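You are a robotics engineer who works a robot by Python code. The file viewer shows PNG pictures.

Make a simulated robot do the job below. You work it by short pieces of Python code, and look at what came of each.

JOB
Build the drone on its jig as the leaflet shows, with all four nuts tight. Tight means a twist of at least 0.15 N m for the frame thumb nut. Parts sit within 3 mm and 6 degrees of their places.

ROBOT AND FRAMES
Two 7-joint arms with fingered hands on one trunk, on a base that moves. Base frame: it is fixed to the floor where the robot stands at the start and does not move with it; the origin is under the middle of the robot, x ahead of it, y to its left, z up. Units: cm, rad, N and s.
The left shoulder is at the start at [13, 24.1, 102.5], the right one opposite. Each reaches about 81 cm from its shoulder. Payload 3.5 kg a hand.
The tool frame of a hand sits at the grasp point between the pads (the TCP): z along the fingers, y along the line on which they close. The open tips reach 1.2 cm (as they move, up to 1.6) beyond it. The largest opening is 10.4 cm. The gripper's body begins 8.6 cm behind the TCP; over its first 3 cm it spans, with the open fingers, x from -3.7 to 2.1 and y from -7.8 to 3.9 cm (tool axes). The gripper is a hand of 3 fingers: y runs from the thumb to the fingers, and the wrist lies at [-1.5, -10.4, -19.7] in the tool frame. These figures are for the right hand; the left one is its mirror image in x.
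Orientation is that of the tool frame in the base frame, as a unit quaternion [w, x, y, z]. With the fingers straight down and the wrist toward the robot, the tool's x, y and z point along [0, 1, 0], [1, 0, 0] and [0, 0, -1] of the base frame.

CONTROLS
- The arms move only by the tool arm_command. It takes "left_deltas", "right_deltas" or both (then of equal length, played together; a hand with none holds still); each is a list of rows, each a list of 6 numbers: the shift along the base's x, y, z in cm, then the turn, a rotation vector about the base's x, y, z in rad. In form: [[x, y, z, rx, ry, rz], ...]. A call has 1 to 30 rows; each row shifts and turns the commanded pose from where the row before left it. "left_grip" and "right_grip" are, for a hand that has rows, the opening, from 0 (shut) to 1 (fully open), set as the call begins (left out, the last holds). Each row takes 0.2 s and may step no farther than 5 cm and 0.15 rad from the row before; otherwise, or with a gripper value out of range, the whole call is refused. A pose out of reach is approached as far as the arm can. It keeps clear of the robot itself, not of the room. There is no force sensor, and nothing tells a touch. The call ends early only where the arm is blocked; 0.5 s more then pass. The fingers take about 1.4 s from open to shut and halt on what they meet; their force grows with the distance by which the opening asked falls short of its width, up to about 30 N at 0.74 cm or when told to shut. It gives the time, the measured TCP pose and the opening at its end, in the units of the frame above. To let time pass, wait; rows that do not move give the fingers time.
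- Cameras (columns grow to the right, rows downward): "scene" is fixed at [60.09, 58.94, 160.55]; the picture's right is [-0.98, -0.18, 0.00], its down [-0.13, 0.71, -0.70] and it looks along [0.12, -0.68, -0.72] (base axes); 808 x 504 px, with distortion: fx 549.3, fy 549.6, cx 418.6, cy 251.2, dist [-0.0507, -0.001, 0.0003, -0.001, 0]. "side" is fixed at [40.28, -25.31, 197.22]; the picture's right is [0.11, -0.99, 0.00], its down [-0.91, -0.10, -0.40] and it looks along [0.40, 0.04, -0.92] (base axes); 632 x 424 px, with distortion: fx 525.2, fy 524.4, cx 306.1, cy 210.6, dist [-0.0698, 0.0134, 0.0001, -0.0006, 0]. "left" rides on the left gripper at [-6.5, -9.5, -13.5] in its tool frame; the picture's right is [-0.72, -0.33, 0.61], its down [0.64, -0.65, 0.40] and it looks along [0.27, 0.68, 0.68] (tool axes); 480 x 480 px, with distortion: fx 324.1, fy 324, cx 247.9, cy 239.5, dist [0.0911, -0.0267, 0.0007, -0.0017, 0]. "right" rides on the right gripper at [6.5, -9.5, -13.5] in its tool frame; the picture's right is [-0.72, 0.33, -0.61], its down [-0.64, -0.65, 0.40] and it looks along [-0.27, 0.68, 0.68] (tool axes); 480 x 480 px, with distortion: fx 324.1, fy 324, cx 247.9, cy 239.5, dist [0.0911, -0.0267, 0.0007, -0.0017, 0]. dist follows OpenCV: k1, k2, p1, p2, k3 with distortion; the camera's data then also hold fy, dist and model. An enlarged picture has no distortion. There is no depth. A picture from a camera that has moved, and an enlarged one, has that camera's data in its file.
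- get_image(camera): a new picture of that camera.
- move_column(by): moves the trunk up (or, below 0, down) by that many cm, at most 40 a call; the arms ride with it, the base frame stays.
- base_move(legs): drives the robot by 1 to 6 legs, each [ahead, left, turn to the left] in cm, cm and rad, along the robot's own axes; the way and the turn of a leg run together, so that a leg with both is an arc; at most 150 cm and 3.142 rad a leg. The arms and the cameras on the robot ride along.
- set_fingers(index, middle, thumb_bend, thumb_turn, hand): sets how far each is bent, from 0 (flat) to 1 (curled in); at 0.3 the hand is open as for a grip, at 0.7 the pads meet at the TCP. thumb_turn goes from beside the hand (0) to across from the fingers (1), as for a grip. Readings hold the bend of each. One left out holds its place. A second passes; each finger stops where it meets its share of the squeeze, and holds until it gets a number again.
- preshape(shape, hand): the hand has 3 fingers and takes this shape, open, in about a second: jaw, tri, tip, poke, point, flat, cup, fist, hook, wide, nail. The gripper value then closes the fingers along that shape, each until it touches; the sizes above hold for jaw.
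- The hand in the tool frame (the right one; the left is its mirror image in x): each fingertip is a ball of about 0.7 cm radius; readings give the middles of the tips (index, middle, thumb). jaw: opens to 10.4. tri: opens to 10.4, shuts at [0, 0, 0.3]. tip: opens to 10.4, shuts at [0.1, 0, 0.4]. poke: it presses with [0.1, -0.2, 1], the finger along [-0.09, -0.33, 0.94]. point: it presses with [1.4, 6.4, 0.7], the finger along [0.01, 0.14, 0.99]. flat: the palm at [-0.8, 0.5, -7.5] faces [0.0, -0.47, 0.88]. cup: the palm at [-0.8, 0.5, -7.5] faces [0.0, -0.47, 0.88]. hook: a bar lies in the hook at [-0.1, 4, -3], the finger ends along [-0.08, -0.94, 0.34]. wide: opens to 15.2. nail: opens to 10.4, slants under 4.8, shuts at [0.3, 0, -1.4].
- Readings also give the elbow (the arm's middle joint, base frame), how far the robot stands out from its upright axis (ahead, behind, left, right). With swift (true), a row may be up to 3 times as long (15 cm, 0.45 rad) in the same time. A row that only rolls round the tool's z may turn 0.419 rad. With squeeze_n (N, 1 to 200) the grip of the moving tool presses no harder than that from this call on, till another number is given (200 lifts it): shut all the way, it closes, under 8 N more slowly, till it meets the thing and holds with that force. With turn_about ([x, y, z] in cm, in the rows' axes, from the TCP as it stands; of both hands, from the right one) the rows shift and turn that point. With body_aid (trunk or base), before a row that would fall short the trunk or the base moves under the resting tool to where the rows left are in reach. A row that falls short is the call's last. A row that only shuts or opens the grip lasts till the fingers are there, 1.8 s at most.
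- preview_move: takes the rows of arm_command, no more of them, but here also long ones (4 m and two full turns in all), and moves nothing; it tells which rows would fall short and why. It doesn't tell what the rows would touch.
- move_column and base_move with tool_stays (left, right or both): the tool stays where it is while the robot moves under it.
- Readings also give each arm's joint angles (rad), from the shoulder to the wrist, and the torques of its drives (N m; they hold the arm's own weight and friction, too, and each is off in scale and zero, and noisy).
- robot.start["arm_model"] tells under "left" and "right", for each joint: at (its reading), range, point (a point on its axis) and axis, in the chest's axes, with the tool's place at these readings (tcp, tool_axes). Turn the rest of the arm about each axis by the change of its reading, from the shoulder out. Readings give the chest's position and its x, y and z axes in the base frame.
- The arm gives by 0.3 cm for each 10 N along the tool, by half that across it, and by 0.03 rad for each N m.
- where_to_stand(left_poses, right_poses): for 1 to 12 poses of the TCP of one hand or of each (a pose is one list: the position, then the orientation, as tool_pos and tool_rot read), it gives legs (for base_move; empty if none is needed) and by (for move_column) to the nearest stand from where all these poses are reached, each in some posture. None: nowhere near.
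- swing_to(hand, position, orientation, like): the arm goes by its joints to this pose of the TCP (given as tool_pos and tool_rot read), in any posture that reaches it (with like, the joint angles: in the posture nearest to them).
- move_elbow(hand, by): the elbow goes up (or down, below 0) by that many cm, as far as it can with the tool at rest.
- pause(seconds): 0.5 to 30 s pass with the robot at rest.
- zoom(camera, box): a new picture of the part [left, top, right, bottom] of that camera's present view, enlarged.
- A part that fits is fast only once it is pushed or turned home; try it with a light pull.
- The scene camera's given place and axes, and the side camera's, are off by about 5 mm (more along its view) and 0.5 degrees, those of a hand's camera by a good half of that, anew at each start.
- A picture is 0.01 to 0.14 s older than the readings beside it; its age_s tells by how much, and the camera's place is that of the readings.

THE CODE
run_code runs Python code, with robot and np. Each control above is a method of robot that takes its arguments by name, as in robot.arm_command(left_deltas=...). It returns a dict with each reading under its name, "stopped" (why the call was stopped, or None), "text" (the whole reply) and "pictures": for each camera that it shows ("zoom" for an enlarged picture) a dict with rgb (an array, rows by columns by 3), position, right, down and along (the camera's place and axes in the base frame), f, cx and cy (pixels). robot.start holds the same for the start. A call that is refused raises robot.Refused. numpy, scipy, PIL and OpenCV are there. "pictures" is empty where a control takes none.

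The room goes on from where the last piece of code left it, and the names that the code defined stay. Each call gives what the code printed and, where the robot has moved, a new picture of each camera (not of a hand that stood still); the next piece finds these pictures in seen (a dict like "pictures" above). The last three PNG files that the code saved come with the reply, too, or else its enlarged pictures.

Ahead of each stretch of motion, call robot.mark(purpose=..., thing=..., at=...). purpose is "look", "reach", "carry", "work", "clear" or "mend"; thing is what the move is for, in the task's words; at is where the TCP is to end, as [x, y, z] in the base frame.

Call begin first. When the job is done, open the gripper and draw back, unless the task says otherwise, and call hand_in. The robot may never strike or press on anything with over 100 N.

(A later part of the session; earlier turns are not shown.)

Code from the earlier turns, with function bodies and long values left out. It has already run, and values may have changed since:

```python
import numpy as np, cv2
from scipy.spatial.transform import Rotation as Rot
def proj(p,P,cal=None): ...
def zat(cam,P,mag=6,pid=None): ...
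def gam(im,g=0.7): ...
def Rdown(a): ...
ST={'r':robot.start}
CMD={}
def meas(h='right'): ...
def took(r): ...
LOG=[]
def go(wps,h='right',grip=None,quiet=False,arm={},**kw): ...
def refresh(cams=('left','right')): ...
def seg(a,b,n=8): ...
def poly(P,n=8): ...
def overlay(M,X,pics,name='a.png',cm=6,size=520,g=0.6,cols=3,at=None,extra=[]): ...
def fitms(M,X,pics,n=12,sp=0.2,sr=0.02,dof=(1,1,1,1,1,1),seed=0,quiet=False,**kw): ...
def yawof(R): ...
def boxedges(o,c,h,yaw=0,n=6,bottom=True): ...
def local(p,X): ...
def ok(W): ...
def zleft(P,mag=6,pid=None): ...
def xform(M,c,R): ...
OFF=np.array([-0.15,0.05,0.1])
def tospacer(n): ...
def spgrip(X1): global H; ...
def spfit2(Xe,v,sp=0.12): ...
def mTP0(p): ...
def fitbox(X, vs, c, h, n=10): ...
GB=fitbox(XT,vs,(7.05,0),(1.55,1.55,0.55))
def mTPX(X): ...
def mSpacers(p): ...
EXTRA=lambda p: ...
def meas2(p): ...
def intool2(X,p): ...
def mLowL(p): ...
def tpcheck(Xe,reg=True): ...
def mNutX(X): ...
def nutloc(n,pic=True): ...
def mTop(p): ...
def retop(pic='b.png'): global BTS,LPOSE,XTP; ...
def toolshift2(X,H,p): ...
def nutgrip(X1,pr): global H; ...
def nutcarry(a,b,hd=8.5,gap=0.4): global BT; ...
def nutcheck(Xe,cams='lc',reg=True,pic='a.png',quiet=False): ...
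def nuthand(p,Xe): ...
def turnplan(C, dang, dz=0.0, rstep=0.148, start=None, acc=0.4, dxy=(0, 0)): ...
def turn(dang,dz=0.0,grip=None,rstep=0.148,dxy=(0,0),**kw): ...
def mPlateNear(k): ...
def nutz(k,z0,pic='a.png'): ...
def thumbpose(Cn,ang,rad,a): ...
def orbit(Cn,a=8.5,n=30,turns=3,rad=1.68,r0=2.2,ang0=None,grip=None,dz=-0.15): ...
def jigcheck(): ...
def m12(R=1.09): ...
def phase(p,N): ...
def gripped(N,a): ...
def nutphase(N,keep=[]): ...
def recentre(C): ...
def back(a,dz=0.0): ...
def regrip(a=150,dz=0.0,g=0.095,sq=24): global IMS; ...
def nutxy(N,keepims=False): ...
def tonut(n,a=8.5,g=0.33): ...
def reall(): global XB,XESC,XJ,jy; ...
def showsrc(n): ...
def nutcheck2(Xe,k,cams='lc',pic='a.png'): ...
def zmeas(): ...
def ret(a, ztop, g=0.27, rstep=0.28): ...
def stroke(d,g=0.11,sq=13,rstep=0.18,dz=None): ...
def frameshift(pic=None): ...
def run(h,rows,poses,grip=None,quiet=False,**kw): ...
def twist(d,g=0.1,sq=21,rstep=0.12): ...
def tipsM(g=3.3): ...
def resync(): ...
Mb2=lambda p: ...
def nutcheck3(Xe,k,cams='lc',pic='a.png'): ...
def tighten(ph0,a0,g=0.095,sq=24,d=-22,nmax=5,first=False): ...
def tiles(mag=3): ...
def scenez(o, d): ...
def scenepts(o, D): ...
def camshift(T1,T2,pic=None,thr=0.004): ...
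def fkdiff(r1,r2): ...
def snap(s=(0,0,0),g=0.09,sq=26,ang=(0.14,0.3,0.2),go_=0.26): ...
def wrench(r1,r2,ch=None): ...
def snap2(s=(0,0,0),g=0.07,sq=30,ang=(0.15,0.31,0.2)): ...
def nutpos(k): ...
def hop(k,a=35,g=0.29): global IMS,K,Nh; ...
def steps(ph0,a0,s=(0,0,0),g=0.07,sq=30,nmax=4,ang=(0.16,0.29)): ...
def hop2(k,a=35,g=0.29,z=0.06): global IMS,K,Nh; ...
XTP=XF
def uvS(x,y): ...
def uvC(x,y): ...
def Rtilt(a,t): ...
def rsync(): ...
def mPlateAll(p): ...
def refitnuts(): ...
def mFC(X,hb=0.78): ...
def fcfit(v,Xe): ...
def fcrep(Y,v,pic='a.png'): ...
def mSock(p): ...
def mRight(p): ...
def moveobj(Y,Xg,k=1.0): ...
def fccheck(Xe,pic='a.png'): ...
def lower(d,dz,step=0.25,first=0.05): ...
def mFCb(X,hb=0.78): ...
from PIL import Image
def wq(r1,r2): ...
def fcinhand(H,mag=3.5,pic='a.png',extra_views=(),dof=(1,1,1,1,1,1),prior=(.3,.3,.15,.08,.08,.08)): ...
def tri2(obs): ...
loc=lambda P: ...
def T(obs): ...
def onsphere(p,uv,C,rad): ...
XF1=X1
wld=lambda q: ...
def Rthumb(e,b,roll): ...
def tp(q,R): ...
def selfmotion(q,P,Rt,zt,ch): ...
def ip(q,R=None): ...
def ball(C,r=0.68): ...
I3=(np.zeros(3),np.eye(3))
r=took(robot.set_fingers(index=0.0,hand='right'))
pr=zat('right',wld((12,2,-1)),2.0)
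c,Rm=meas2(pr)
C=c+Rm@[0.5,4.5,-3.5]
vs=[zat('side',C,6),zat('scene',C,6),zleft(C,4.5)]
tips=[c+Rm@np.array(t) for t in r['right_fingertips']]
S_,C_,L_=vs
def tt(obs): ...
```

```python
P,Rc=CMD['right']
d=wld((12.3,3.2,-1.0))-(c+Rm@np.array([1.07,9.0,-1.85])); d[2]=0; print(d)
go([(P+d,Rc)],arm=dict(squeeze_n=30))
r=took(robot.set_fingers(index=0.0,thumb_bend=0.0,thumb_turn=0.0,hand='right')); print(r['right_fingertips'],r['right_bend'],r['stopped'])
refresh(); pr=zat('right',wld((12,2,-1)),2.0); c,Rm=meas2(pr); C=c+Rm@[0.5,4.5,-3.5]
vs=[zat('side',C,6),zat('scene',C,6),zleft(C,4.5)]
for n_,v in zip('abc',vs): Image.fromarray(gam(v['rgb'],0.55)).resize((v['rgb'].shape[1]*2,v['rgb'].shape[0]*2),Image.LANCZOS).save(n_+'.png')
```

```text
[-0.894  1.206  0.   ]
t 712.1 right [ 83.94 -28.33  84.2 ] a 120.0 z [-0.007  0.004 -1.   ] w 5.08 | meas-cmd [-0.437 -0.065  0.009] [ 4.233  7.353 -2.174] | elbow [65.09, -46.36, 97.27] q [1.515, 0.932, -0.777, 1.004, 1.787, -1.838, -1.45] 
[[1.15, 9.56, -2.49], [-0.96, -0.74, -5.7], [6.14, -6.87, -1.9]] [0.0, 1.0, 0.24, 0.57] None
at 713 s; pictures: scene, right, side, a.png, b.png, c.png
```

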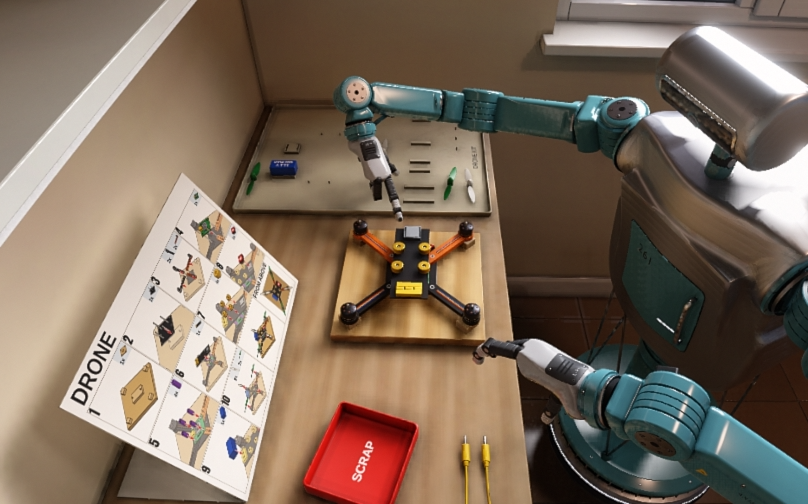

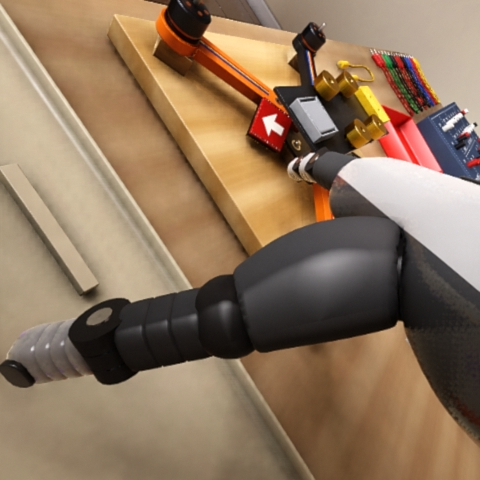

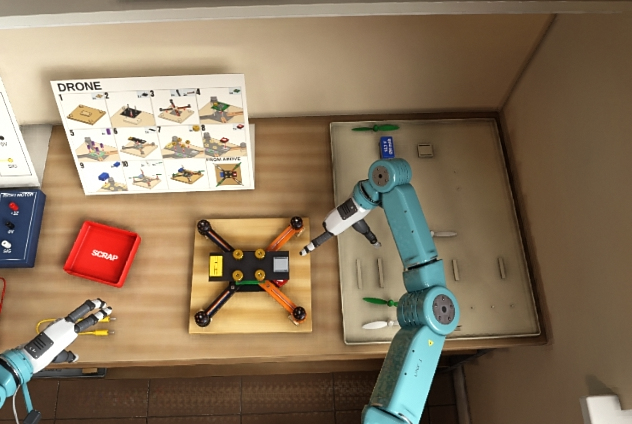

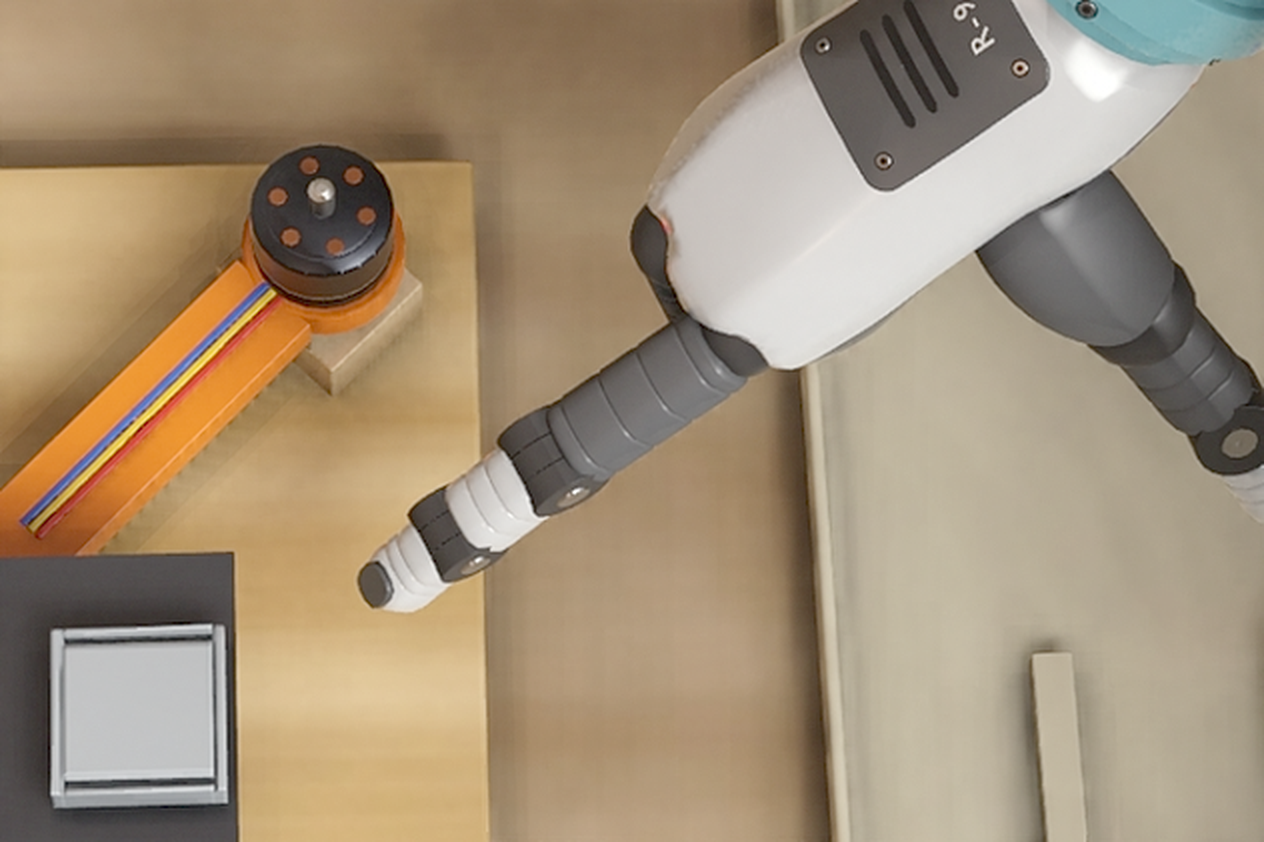

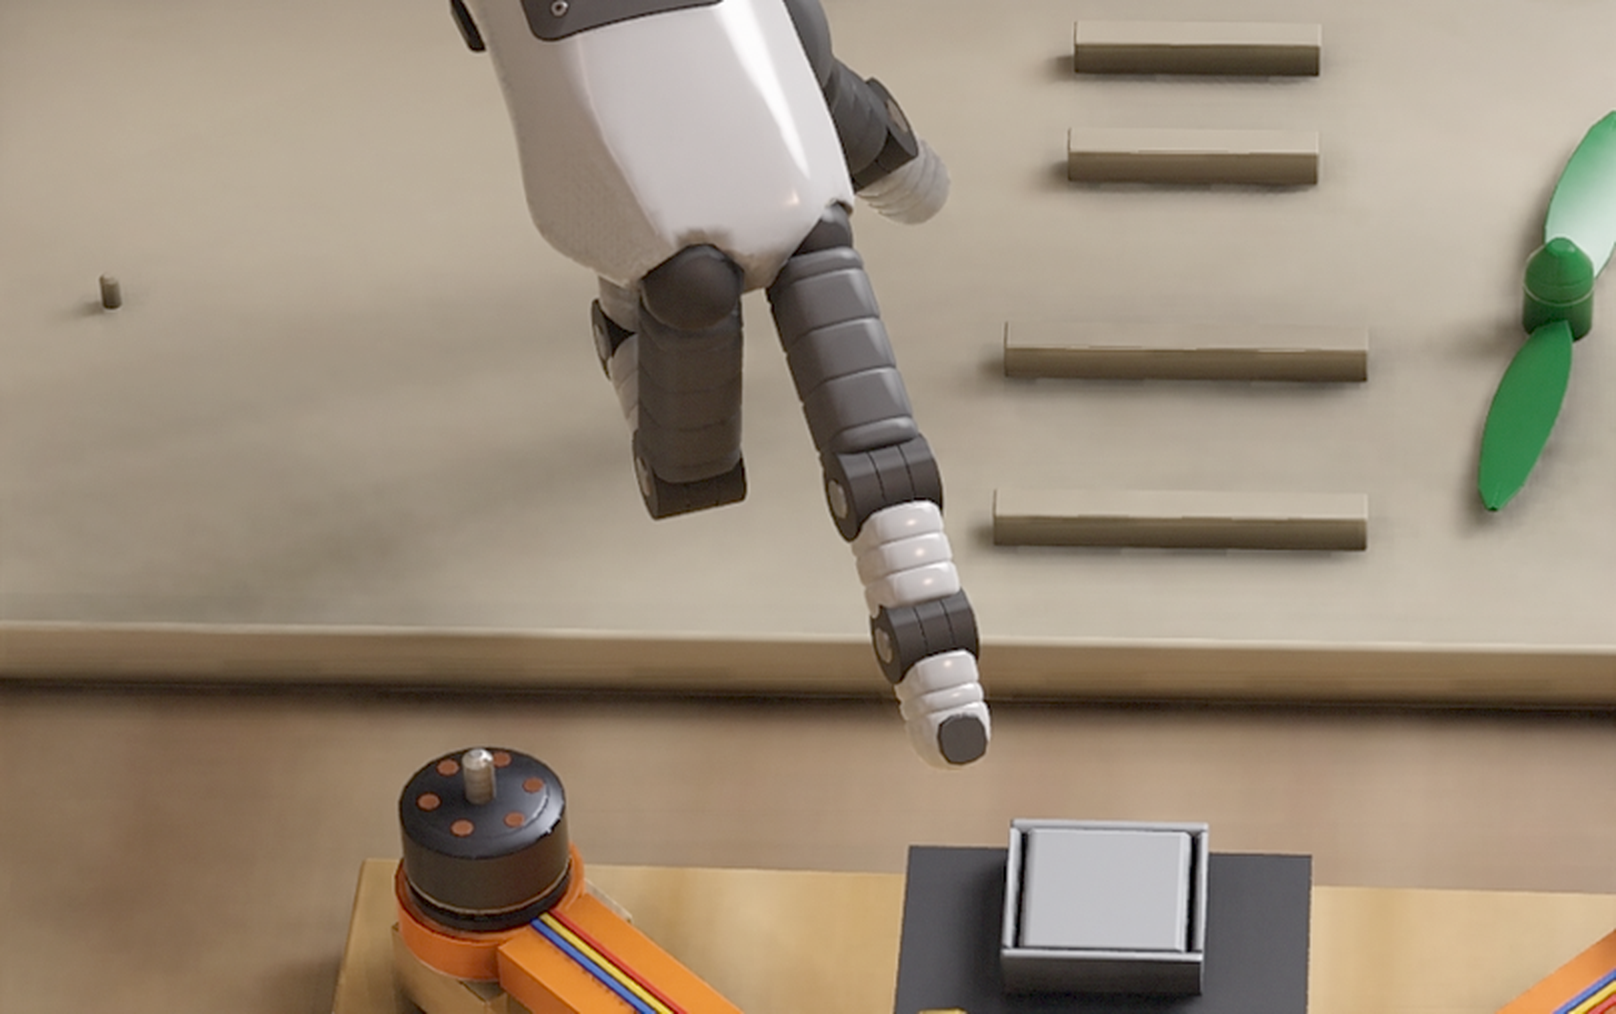

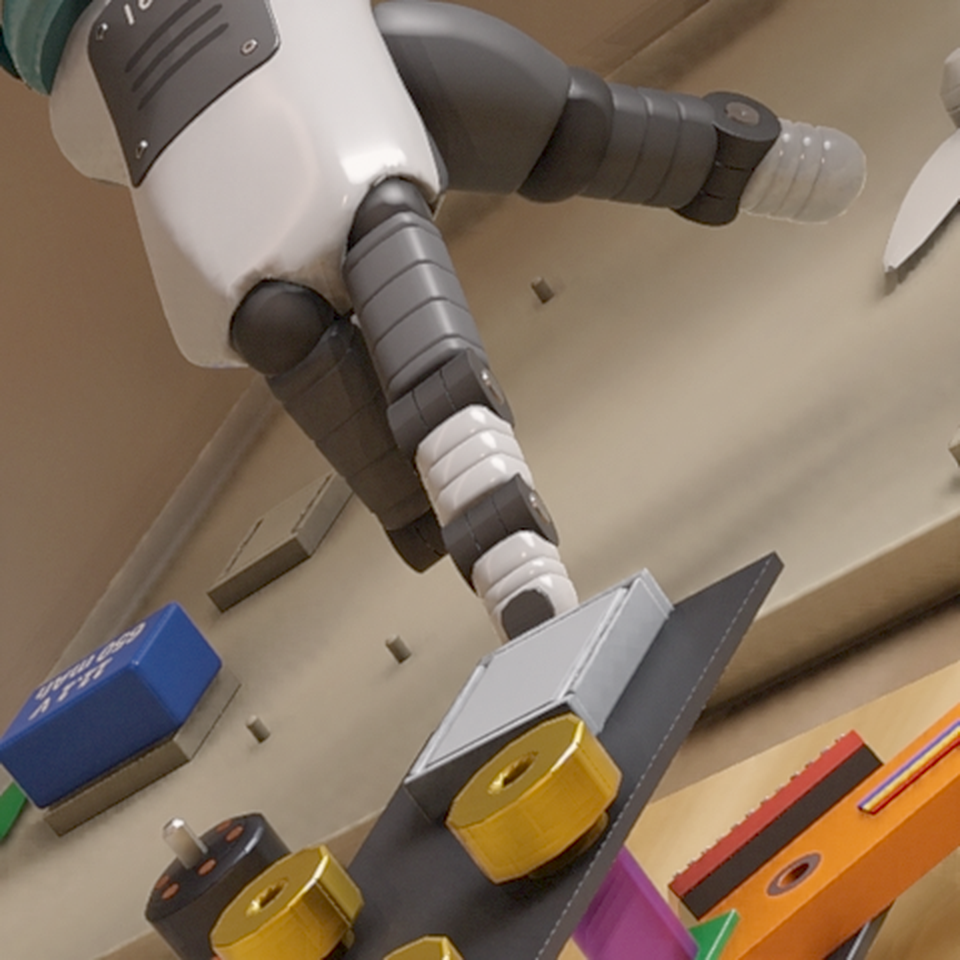

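```python
r=took(robot.set_fingers(thumb_bend=0.0,thumb_turn=0.0,hand='right')); print(r['right_fingertips'],r['right_bend'],r['stopped'])
```

```text
[[1.15, 9.56, -2.49], [-0.96, -0.74, -5.7], [10.19, -5.57, -7.24]] [0.0, 1.0, 0.01, 0.17] None
at 715 s; pictures: scene, right, side
```

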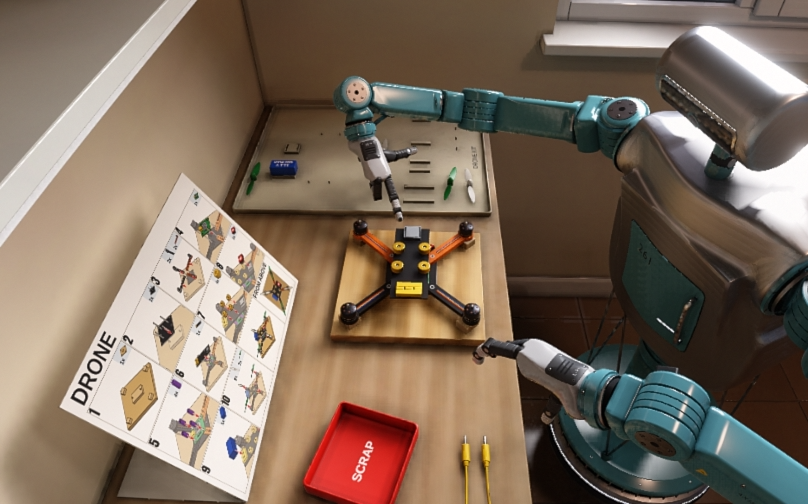

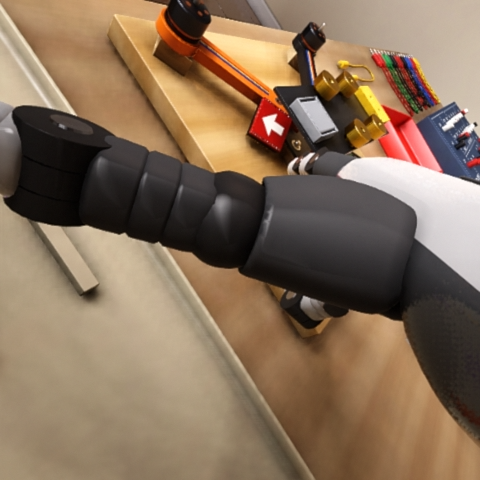

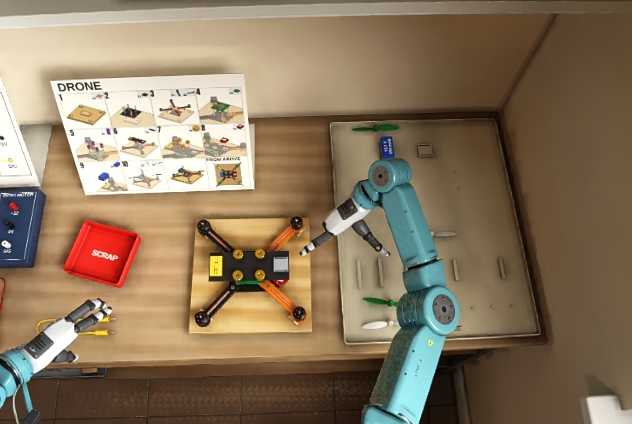

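```python
IT=np.array([1.15,9.56,-2.49]); MCP=np.array([1.25,2.95,-7.8]); dI=(MCP-IT)/np.linalg.norm(MCP-IT)
SPH=[(IT+dI*s,r_) for s,r_ in [(0,.68),(.5,.68),(1,.7),(1.6,.74),(2.3,.75),(3,.76),(3.6,.8),(4.2,.88),(5,.88),(5.8,.9),(6.6,.9),(7.5,.95),(8.5,1.2)]]
for s,r_,hw in [(1.6,.72,.72),(4.2,.85,.8)]:
    nI=np.array([0,dI[2],-dI[1]])
    SPH+=[(IT+dI*s+sx*hw*np.array([1,0,0])+r_*(np.cos(t)*dI+np.sin(t)*nI),0.0) for sx in(1,-1) for t in np.linspace(0,2*np.pi,12,endpoint=False)]
SPH+=[(np.array([-1.17+sx*.8,2.58+.88*np.cos(t),-3.16+.88*np.sin(t)]),0.0) for sx in(1,-1) for t in np.linspace(0,2*np.pi,12,endpoint=False)]+[(np.array([-1.1,0.2,-3.9]),.85),(np.array([10.2,-5.6,-7.2]),.85)]
SP=np.array([s for s,r_ in SPH]); SR=np.array([r_ for s,r_ in SPH])
def dbox(Q,c,h,R=np.eye(3)):
    q=np.abs((Q-c)@R)-h; return np.linalg.norm(np.maximum(q,0),axis=1)+np.minimum(q.max(1),0)
def Rz3(a): return Rot.from_euler('z',a,degrees=True).as_matrix()
OB={'top':((0,0,-.15),(8.8,3.3,.15),np.eye(3)),'base':((0,0,-3.71),(4.8,4.8,.15),np.eye(3)),'board':((0,0,-6.06),(13.9,13.9,1.0),np.eye(3)),
    'far':((6,6,-3.11),(6.5,.95,.45),Rz3(45)),'near':((6,-6,-3.11),(6.5,.95,.45),Rz3(-45)),'motorF':((10.6,10.6,-2.9),(1.7,1.7,2.1),Rz3(45)),'motorN':((10.6,-10.6,-2.9),(1.7,1.7,2.1),Rz3(45))}
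def Rfin(b,pitch,roll): return Rdown(yawof(XTP[1])+180+b)@Rot.from_euler('x',-pitch,degrees=True).as_matrix()@Rot.from_euler('y',roll,degrees=True).as_matrix()
def clear(q,R,X=None):
    Q=np.array(q)+(SP-IT)@(XTP[1].T@R).T; o={k:float((dbox(Q,np.array(c_),np.array(h_),R_)-SR).min().round(2)) for k,(c_,h_,R_) in OB.items()}
    if X is not None:
        Rl=XTP[1].T@X[1]; d=dbox(Q,loc(X[0])-0.39*Rl[:,2],np.array([1.6,1.6,.39]),Rl)-SR; o['fc']=float(d.min().round(2)); o['at']=int(d.argmin())
    return o
R=Rfin(22,5,10); print('elev',np.degrees(np.arcsin((R@dI)[2])),'x up',(R[:,0])[2])
for b in (22,12):
  for pitch in (4,6,8):
    for roll in (0,-8,8):
        print(b,pitch,roll,clear((5.65,0.6,-4.05),Rfin(b,pitch,roll),XF1))
```

```text
elev 33.26209742472593 x up 0.17298739392508947
22 4 0 {'top': 0.24, 'base': 0.19, 'board': 0.32, 'far': 1.99, 'near': 2.82, 'motorF': 2.07, 'motorN': 9.25, 'fc': 0.17, 'at': 0}
22 4 -8 {'top': 0.37, 'base': 0.19, 'board': 0.33, 'far': 1.99, 'near': 2.82, 'motorF': 2.09, 'motorN': 8.86, 'fc': 0.17, 'at': 0}
22 4 8 {'top': 0.17, 'base': 0.19, 'board': -0.11, 'far': 1.99, 'near': 2.82, 'motorF': 1.9, 'motorN': 9.32, 'fc': 0.17, 'at': 0}
22 6 0 {'top': 0.41, 'base': 0.19, 'board': 0.08, 'far': 1.99, 'near': 2.82, 'motorF': 2.07, 'motorN': 9.25, 'fc': 0.17, 'at': 0}
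22 6 -8 {'top': 0.54, 'base': 0.19, 'board': 0.29, 'far': 1.99, 'near': 2.82, 'motorF': 2.09, 'motorN': 8.88, 'fc': 0.17, 'at': 0}
22 6 8 {'top': 0.34, 'base': 0.19, 'board': -0.35, 'far': 1.99, 'near': 2.82, 'motorF': 1.9, 'motorN': 9.32, 'fc': 0.17, 'at': 0}
22 8 0 {'top': 0.58, 'base': 0.19, 'board': -0.16, 'far': 1.99, 'near': 2.82, 'motorF': 2.07, 'motorN': 9.25, 'fc': 0.17, 'at': 0}
22 8 -8 {'top': 0.69, 'base': 0.19, 'board': 0.05, 'far': 1.99, 'near': 2.82, 'motorF': 2.09, 'motorN': 8.9, 'fc': 0.17, 'at': 0}
22 8 8 {'top': 0.51, 'base': 0.19, 'board': -0.59, 'far': 1.99, 'near': 2.82, 'motorF': 1.9, 'motorN': 9.32, 'fc': 0.17, 'at': 0}
12 4 0 {'top': 0.37, 'base': 0.19, 'board': 0.32, 'far': 1.99, 'near': 2.82, 'motorF': 3.28, 'motorN': 8.71, 'fc': 0.17, 'at': 0}
12 4 -8 {'top': 0.45, 'base': 0.19, 'board': 0.33, 'far': 1.99, 'near': 2.82, 'motorF': 3.3, 'motorN': 8.31, 'fc': 0.14, 'at': 1}
12 4 8 {'top': 0.33, 'base': 0.19, 'board': -0.11, 'far': 1.99, 'near': 2.82, 'motorF': 3.12, 'motorN': 9.05, 'fc': 0.17, 'at': 0}
12 6 0 {'top': 0.54, 'base': 0.19, 'board': 0.08, 'far': 1.99, 'near': 2.82, 'motorF': 3.28, 'motorN': 8.72, 'fc': 0.17, 'at': 0}
12 6 -8 {'top': 0.6, 'base': 0.19, 'board': 0.29, 'far': 1.99, 'near': 2.82, 'motorF': 3.3, 'motorN': 8.31, 'fc': 0.13, 'at': 1}
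12 6 8 {'top': 0.5, 'base': 0.19, 'board': -0.35, 'far': 1.99, 'near': 2.82, 'motorF': 3.12, 'motorN': 9.05, 'fc': 0.17, 'at': 0}
12 8 0 {'top': 0.71, 'base': 0.19, 'board': -0.16, 'far': 1.99, 'near': 2.82, 'motorF': 3.28, 'motorN': 8.72, 'fc': 0.17, 'at': 1}
12 8 -8 {'top': 0.75, 'base': 0.19, 'board': 0.05, 'far': 1.99, 'near': 2.82, 'motorF': 3.3, 'motorN': 8.32, 'fc': 0.13, 'at': 1}
12 8 8 {'top': 0.67, 'base': 0.19, 'board': -0.59, 'far': 1.99, 'near': 2.82, 'motorF': 3.12, 'motorN': 9.05, 'fc': 0.17, 'at': 0}
at 715 s; pictures: none, as the robot has not moved
```

```python
RR=Rfin(18,5,-8)
def mUnder(XFc):
    def f(p):
        o=local(p,XTP); M=boxedges(o,(GB[0],GB[1],GB[4]),GB[2:],0,12)+[seg((8.8,-3.3,0),(8.8,3.3,0),24),seg((8.8,-3.3,0),(4,-3.3,0),14),seg((8.8,3.3,0),(3,3.3,0),14)]
        if XFc is not None: M+=xform(mFCb(XFc)(p),loc(XFc[0]),XTP[1].T@XFc[1])
        return M
    return f
def tipnow(XFc=None,pic='a.png',mag=2.2):
    refresh(); p=zat('right',wld((7.5,-1,-1.5)),mag); c,Rm=meas2(p)
    Yp=fitms(mUnder(XFc),XTP,[p],n=30,sp=0.15,sr=0.006,rng=(0.25,0.12,0.06,0.04),prior=(.3,.3,.3,.006,.006,.006))
    tipw=c+Rm@IT; q=Yp[1].T@(tipw-Yp[0]); print('tip in frame',q,'by reading',loc(tipw))
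    if pic: overlay(mUnder(XFc),Yp,[p],name=pic,cm=8,size=900,at=wld((7.5,-1,-1.5)),extra=[(ball(tipw),I3)])
    return q,p,Yp
P,Rc=CMD['right']; err=meas()[0]-OFF-P
q1_=(8.3,1.65,-3.7); print(clear(q1_,RR,XF1))
Pa,_=ip((11.0,2.6,-2.9)); Pb,_=ip(q1_)
W=[(Pa-err,RR),(Pb-err,RR)]
if ok(W):
    go(W,step=1.5); print(ST['r']['right_fingertips'])
    q,p,Yp=tipnow(XF1)
```

```text
{'top': 1.8, 'base': 2.82, 'board': 0.68, 'far': 3.07, 'near': 5.41, 'motorF': 3.12, 'motorN': 9.3, 'fc': 2.11, 'at': 0}
5 rows: every row is in reach
elbow min z 93 max u 59 end [ 63. -50.  93.] min margins [1.49 1.34 1.82 0.99 1.02 0.2  1.55] q end [ 1.2   1.   -0.59  1.31  1.82 -1.55 -1.38]
t 716.4 right [ 82.15 -24.65  80.4 ] a 116.1 z [ 0.078  0.142 -0.987] w 16.89 | meas-cmd [-0.167  0.124  0.043] [ 3.733  9.233 -0.269] | elbow [62.57, -50.2, 94.71] q [1.25, 1.042, -0.705, 1.307, 1.899, -1.497, -1.391] 
[[1.15, 9.56, -2.49], [-0.96, -0.74, -5.7], [10.64, -4.69, -9.0]]
fit [73.768 -8.73  87.073] yaw -82.14 z [0.005 0.005 1.   ] inl [(201, 237)] sd [0.03  0.035 0.025 0.003 0.002 0.004]
tip in frame [ 8.503  1.88  -3.436] by reading [ 8.044  1.854 -3.434]
at 716 s; pictures: scene, right, side, a.png
```

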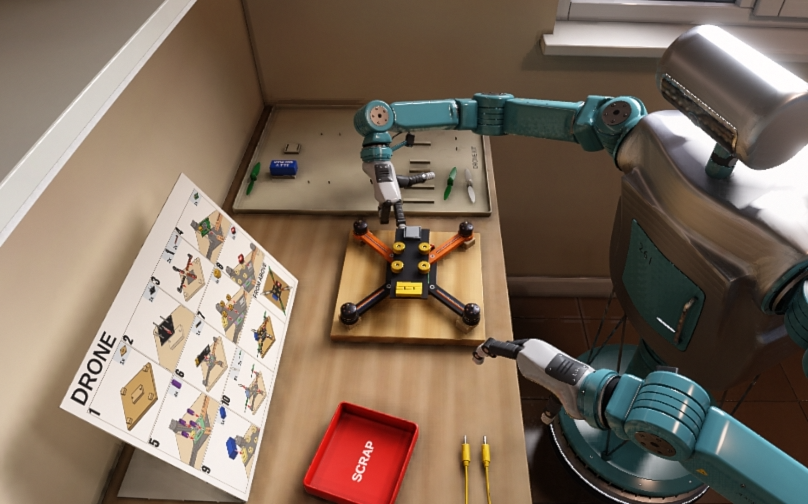

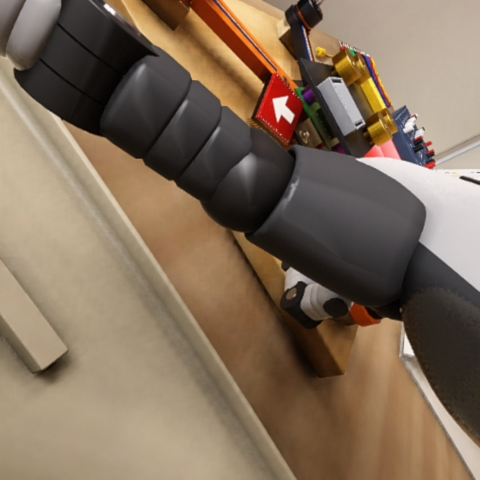

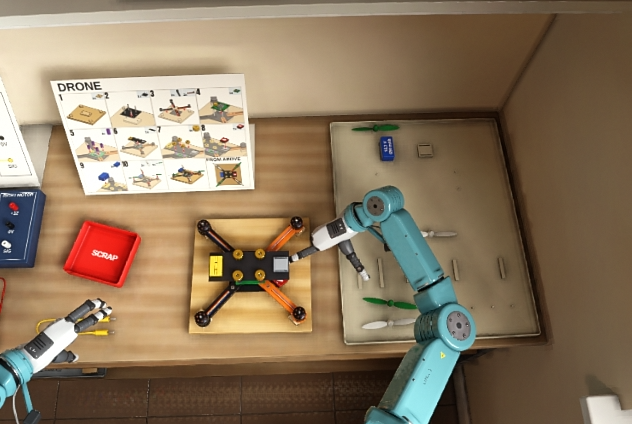

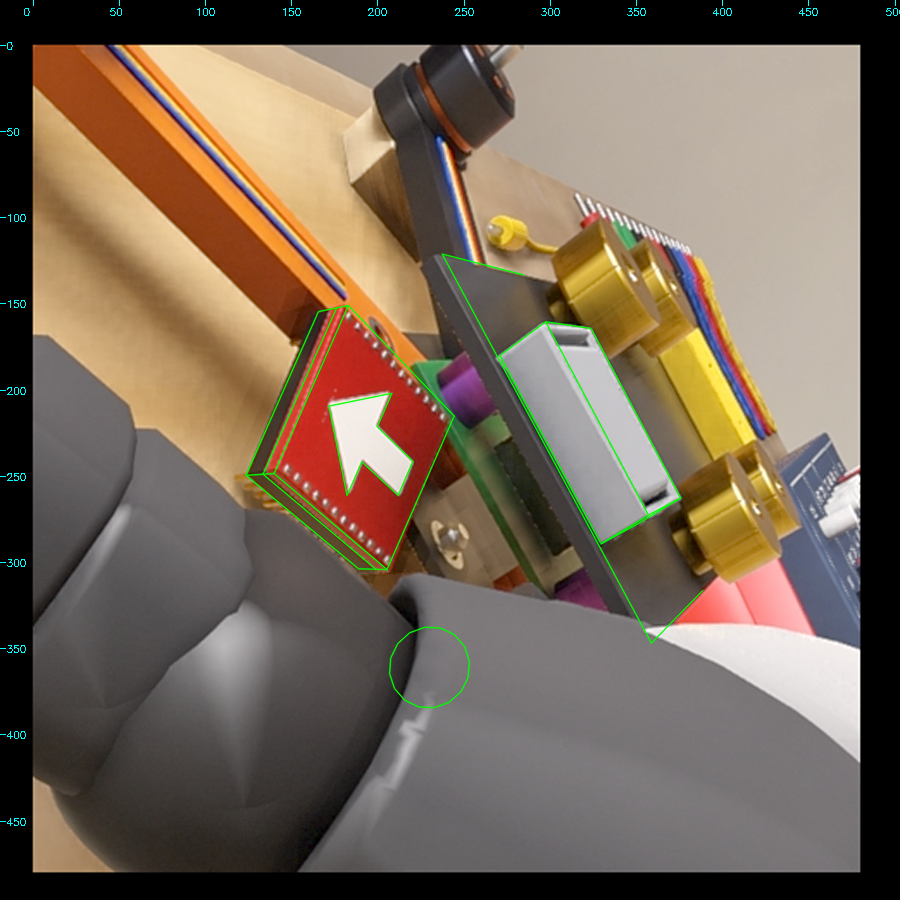

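```python
c,Rm=meas2(p); tipw=c+Rm@IT
vs=[zat('side',wld((10,1,-1)),6),zat('scene',wld((10,1,0)),6)]
def fmodel(c,Rm):
    nI=np.array([0,dI[2],-dI[1]]); M=[]
    for s,r_,hw in [(1.6,.72,.70),(4.2,.85,.78)]:
        for sx in(1,-1): M+=poly([c+Rm@(IT+dI*s+sx*hw*np.array([1,0,0])+r_*(np.cos(t)*dI+np.sin(t)*nI)) for t in np.linspace(0,2*np.pi,12,endpoint=False)],2)
    return M
overlay(ball(tipw),I3,vs,name='a.png',cm=5,size=900,at=wld((10.5,2,-1.5)),extra=[(fmodel(c,Rm),I3),([seg((8.8,-3.3,0),(8.8,3.3,0),24),seg((8.8,3.3,0),(3,3.3,0),14)],XTP)])
```

```text
at 716 s; pictures: a.png
```

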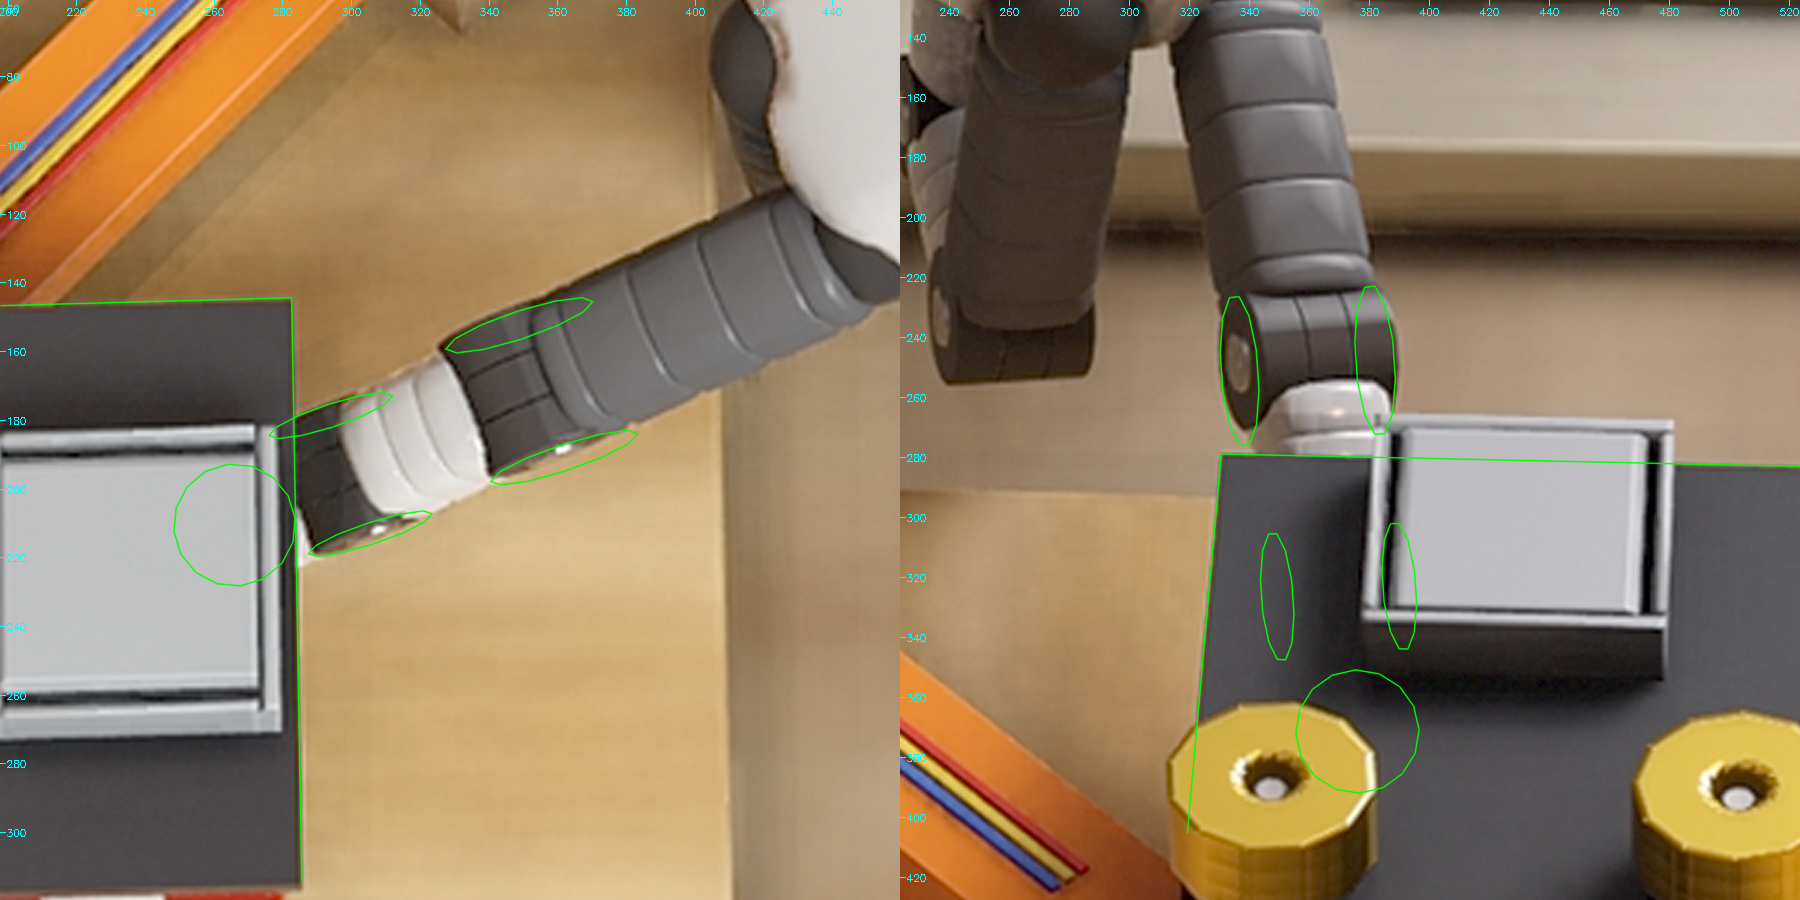

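```python
def tipq():
    refresh(('right',)); p=robot.get_image(camera='right')['pictures']['right']; c,Rm=meas2(p); return loc(c+Rm@IT)
qc=loc(tipw)
def tipgo(qs,step=0.8,R=None):
    global qc
    P,Rc=CMD['right']; R=Rc if R is None else R
    W=[(P+Rc@IT+XTP[1]@(np.array(q)-qc)-R@IT,R) for q in qs]
    r=go(W,step=step,blend=0.5); qc=np.array(qs[-1],float); return r
for q in [(7.2,1.3,-3.95),(5.72,0.72,-4.02)]: print(clear(q,RR,XF1))
ref=LOG[-1]
tipgo([(7.2,1.3,-3.95),(5.72,0.72,-4.02)])
print(wq(LOG[-1],ref)); print(ST['r']['right_fingertips'])
q,p,Yp=tipnow(XF1)
```

```text
{'top': 1.24, 'base': 1.72, 'board': 0.43, 'far': 2.57, 'near': 4.4, 'motorF': 2.61, 'motorN': 9.15, 'fc': 1.08, 'at': 0}
{'top': 0.48, 'base': 0.25, 'board': 0.36, 'far': 1.95, 'near': 2.95, 'motorF': 2.48, 'motorN': 8.76, 'fc': 0.24, 'at': 0}
t 717.9 right [ 80.64 -22.49  79.86] a 116.1 z [ 0.078  0.142 -0.987] w 16.89 | meas-cmd [-0.224  0.143  0.087] [ 3.733  9.233 -0.269] | elbow [62.47, -50.25, 94.02] q [1.22, 1.031, -0.709, 1.391, 1.881, -1.442, -1.326] 
t 717.9 force on hand (tool) [ 0.1 -0.8 -0.3] Tz 0.05 +- 0.09 res [-1.2  0.9  0.6  1.2 -0.1  0.4 -0. ] dtau [-0.6   0.05  0.22  0.49  0.08  0.16  0.02] tips [[1.15, 9.56, -2.49], [-0.96, -0.74, -5.7], [10.64, -4.69, -9.0]]
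[[1.15, 9.56, -2.49], [-0.96, -0.74, -5.7], [10.64, -4.69, -9.0]]
fit [73.803 -8.826 87.076] yaw -81.79 z [0.005 0.009 1.   ] inl [(142, 171)] sd [0.037 0.043 0.025 0.003 0.003 0.005]
tip in frame [ 6.067  0.736 -4.113] by reading [ 5.716  0.777 -4.092]
at 718 s; pictures: scene, right, side, a.png
```

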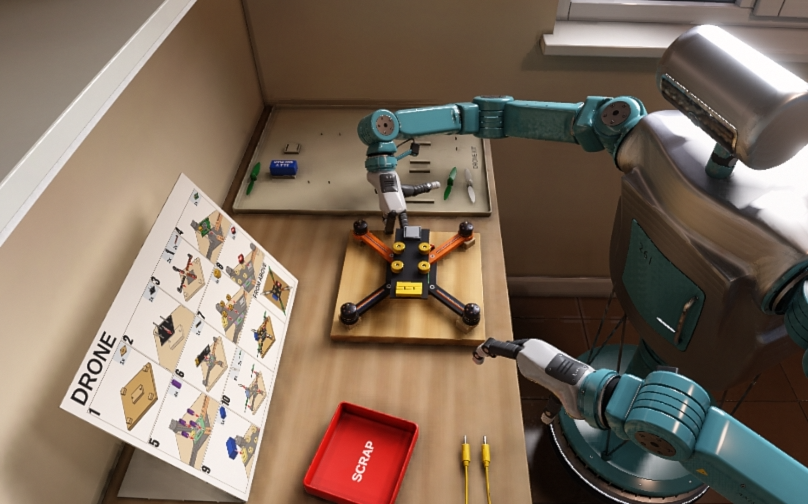

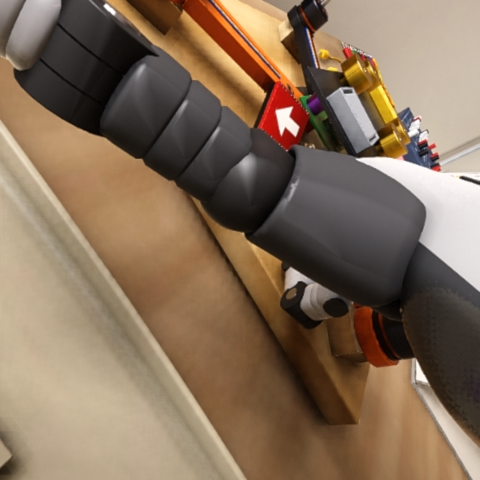

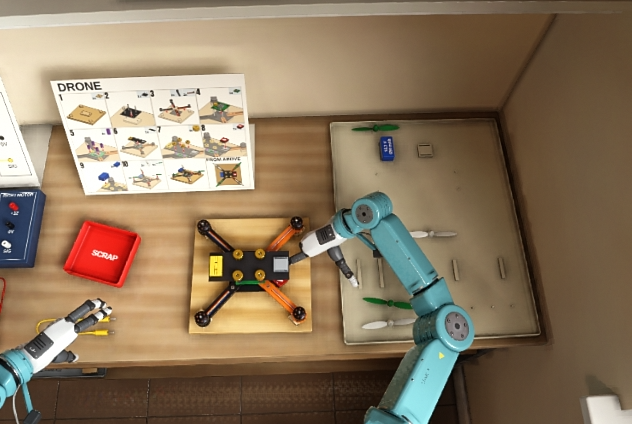

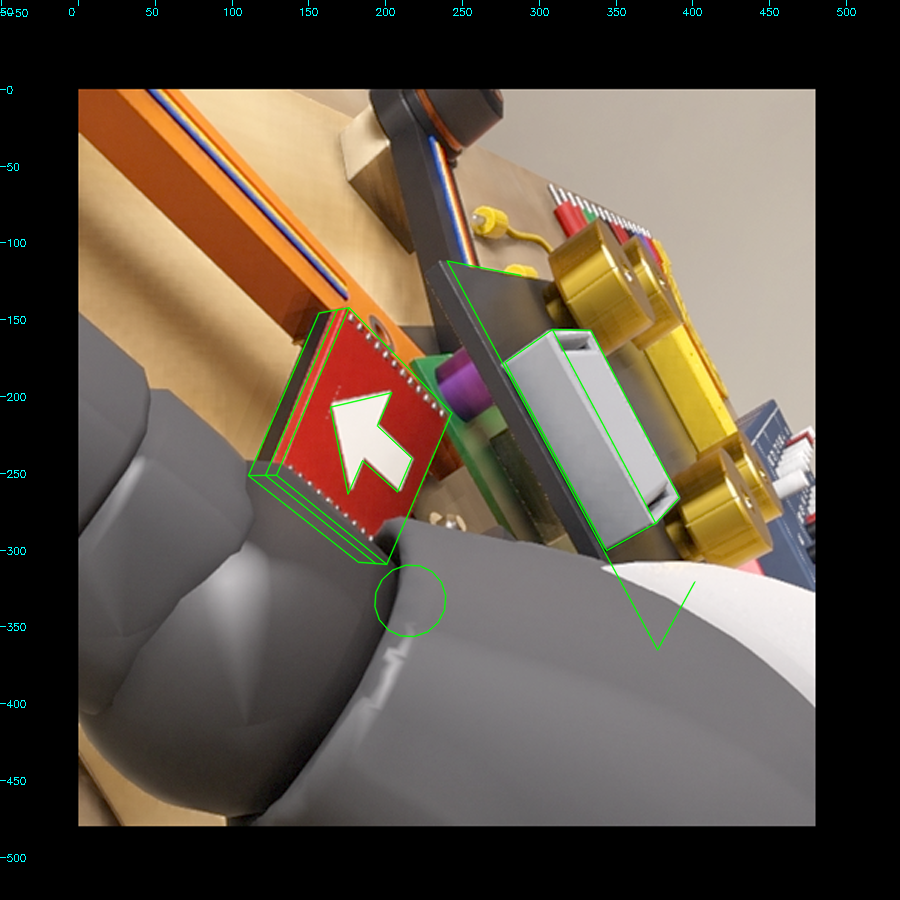

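```python
qc=np.array([5.72,0.78,-4.09]); ref=LOG[-1]
qs=[(5.63,0.2,-4.03),(6.1,-0.6,-4.0),(7.1,-1.65,-4.0)]
for q in qs: print(clear(q,RR))
tipgo(qs,step=0.45)
print(wq(LOG[-1],ref)); print(ST['r']['right_fingertips'])
def fcviews(Pq,pic='a.png',X=None):
    refresh(); vs=[zat('side',Pq,6),zat('right',Pq,3.0),zleft(Pq,6),zat('scene',Pq,6)]
    if pic: overlay(mFCb(X) if X is not None else [],X if X is not None else I3,vs,name=pic,cm=4.5,size=700,cols=2,at=Pq)
    return vs
Xe=(XF1[0]+2.5*XF1[1][:,0],XF1[1])
vs=fcviews(Xe[0],X=Xe)
```

```text
{'top': 0.47, 'base': 0.17, 'board': 0.35, 'far': 2.25, 'near': 2.53, 'motorF': 2.96, 'motorN': 8.27}
{'top': 0.59, 'base': 0.63, 'board': 0.38, 'far': 3.13, 'near': 2.29, 'motorF': 3.86, 'motorN': 7.39}
{'top': 1.21, 'base': 1.62, 'board': 0.38, 'far': 4.58, 'near': 2.26, 'motorF': 5.18, 'motorN': 6.22}
t 720.2 right [ 78.42 -24.37  79.96] a 116.1 z [ 0.077  0.145 -0.986] w 16.89 | meas-cmd [-0.235 -0.026  0.096] [5.797 9.57  0.292] | elbow [60.88, -53.11, 94.83] q [1.129, 1.133, -0.67, 1.522, 1.934, -1.396, -1.306] 
t 720.2 force on hand (tool) [-0.2  1.6 -0. ] Tz -0.04 +- 0.09 res [-1.   0.5  0.1 -1.2  1.   0.2 -0.3] dtau [-0.65  0.92 -0.02 -0.73 -0.09 -0.12 -0.05] tips [[1.15, 9.56, -2.49], [-0.96, -0.74, -5.7], [10.64, -4.69, -9.0]]
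[[1.15, 9.56, -2.49], [-0.96, -0.74, -5.7], [10.64, -4.69, -9.0]]
at 720 s; pictures: scene, right, side, a.png
```

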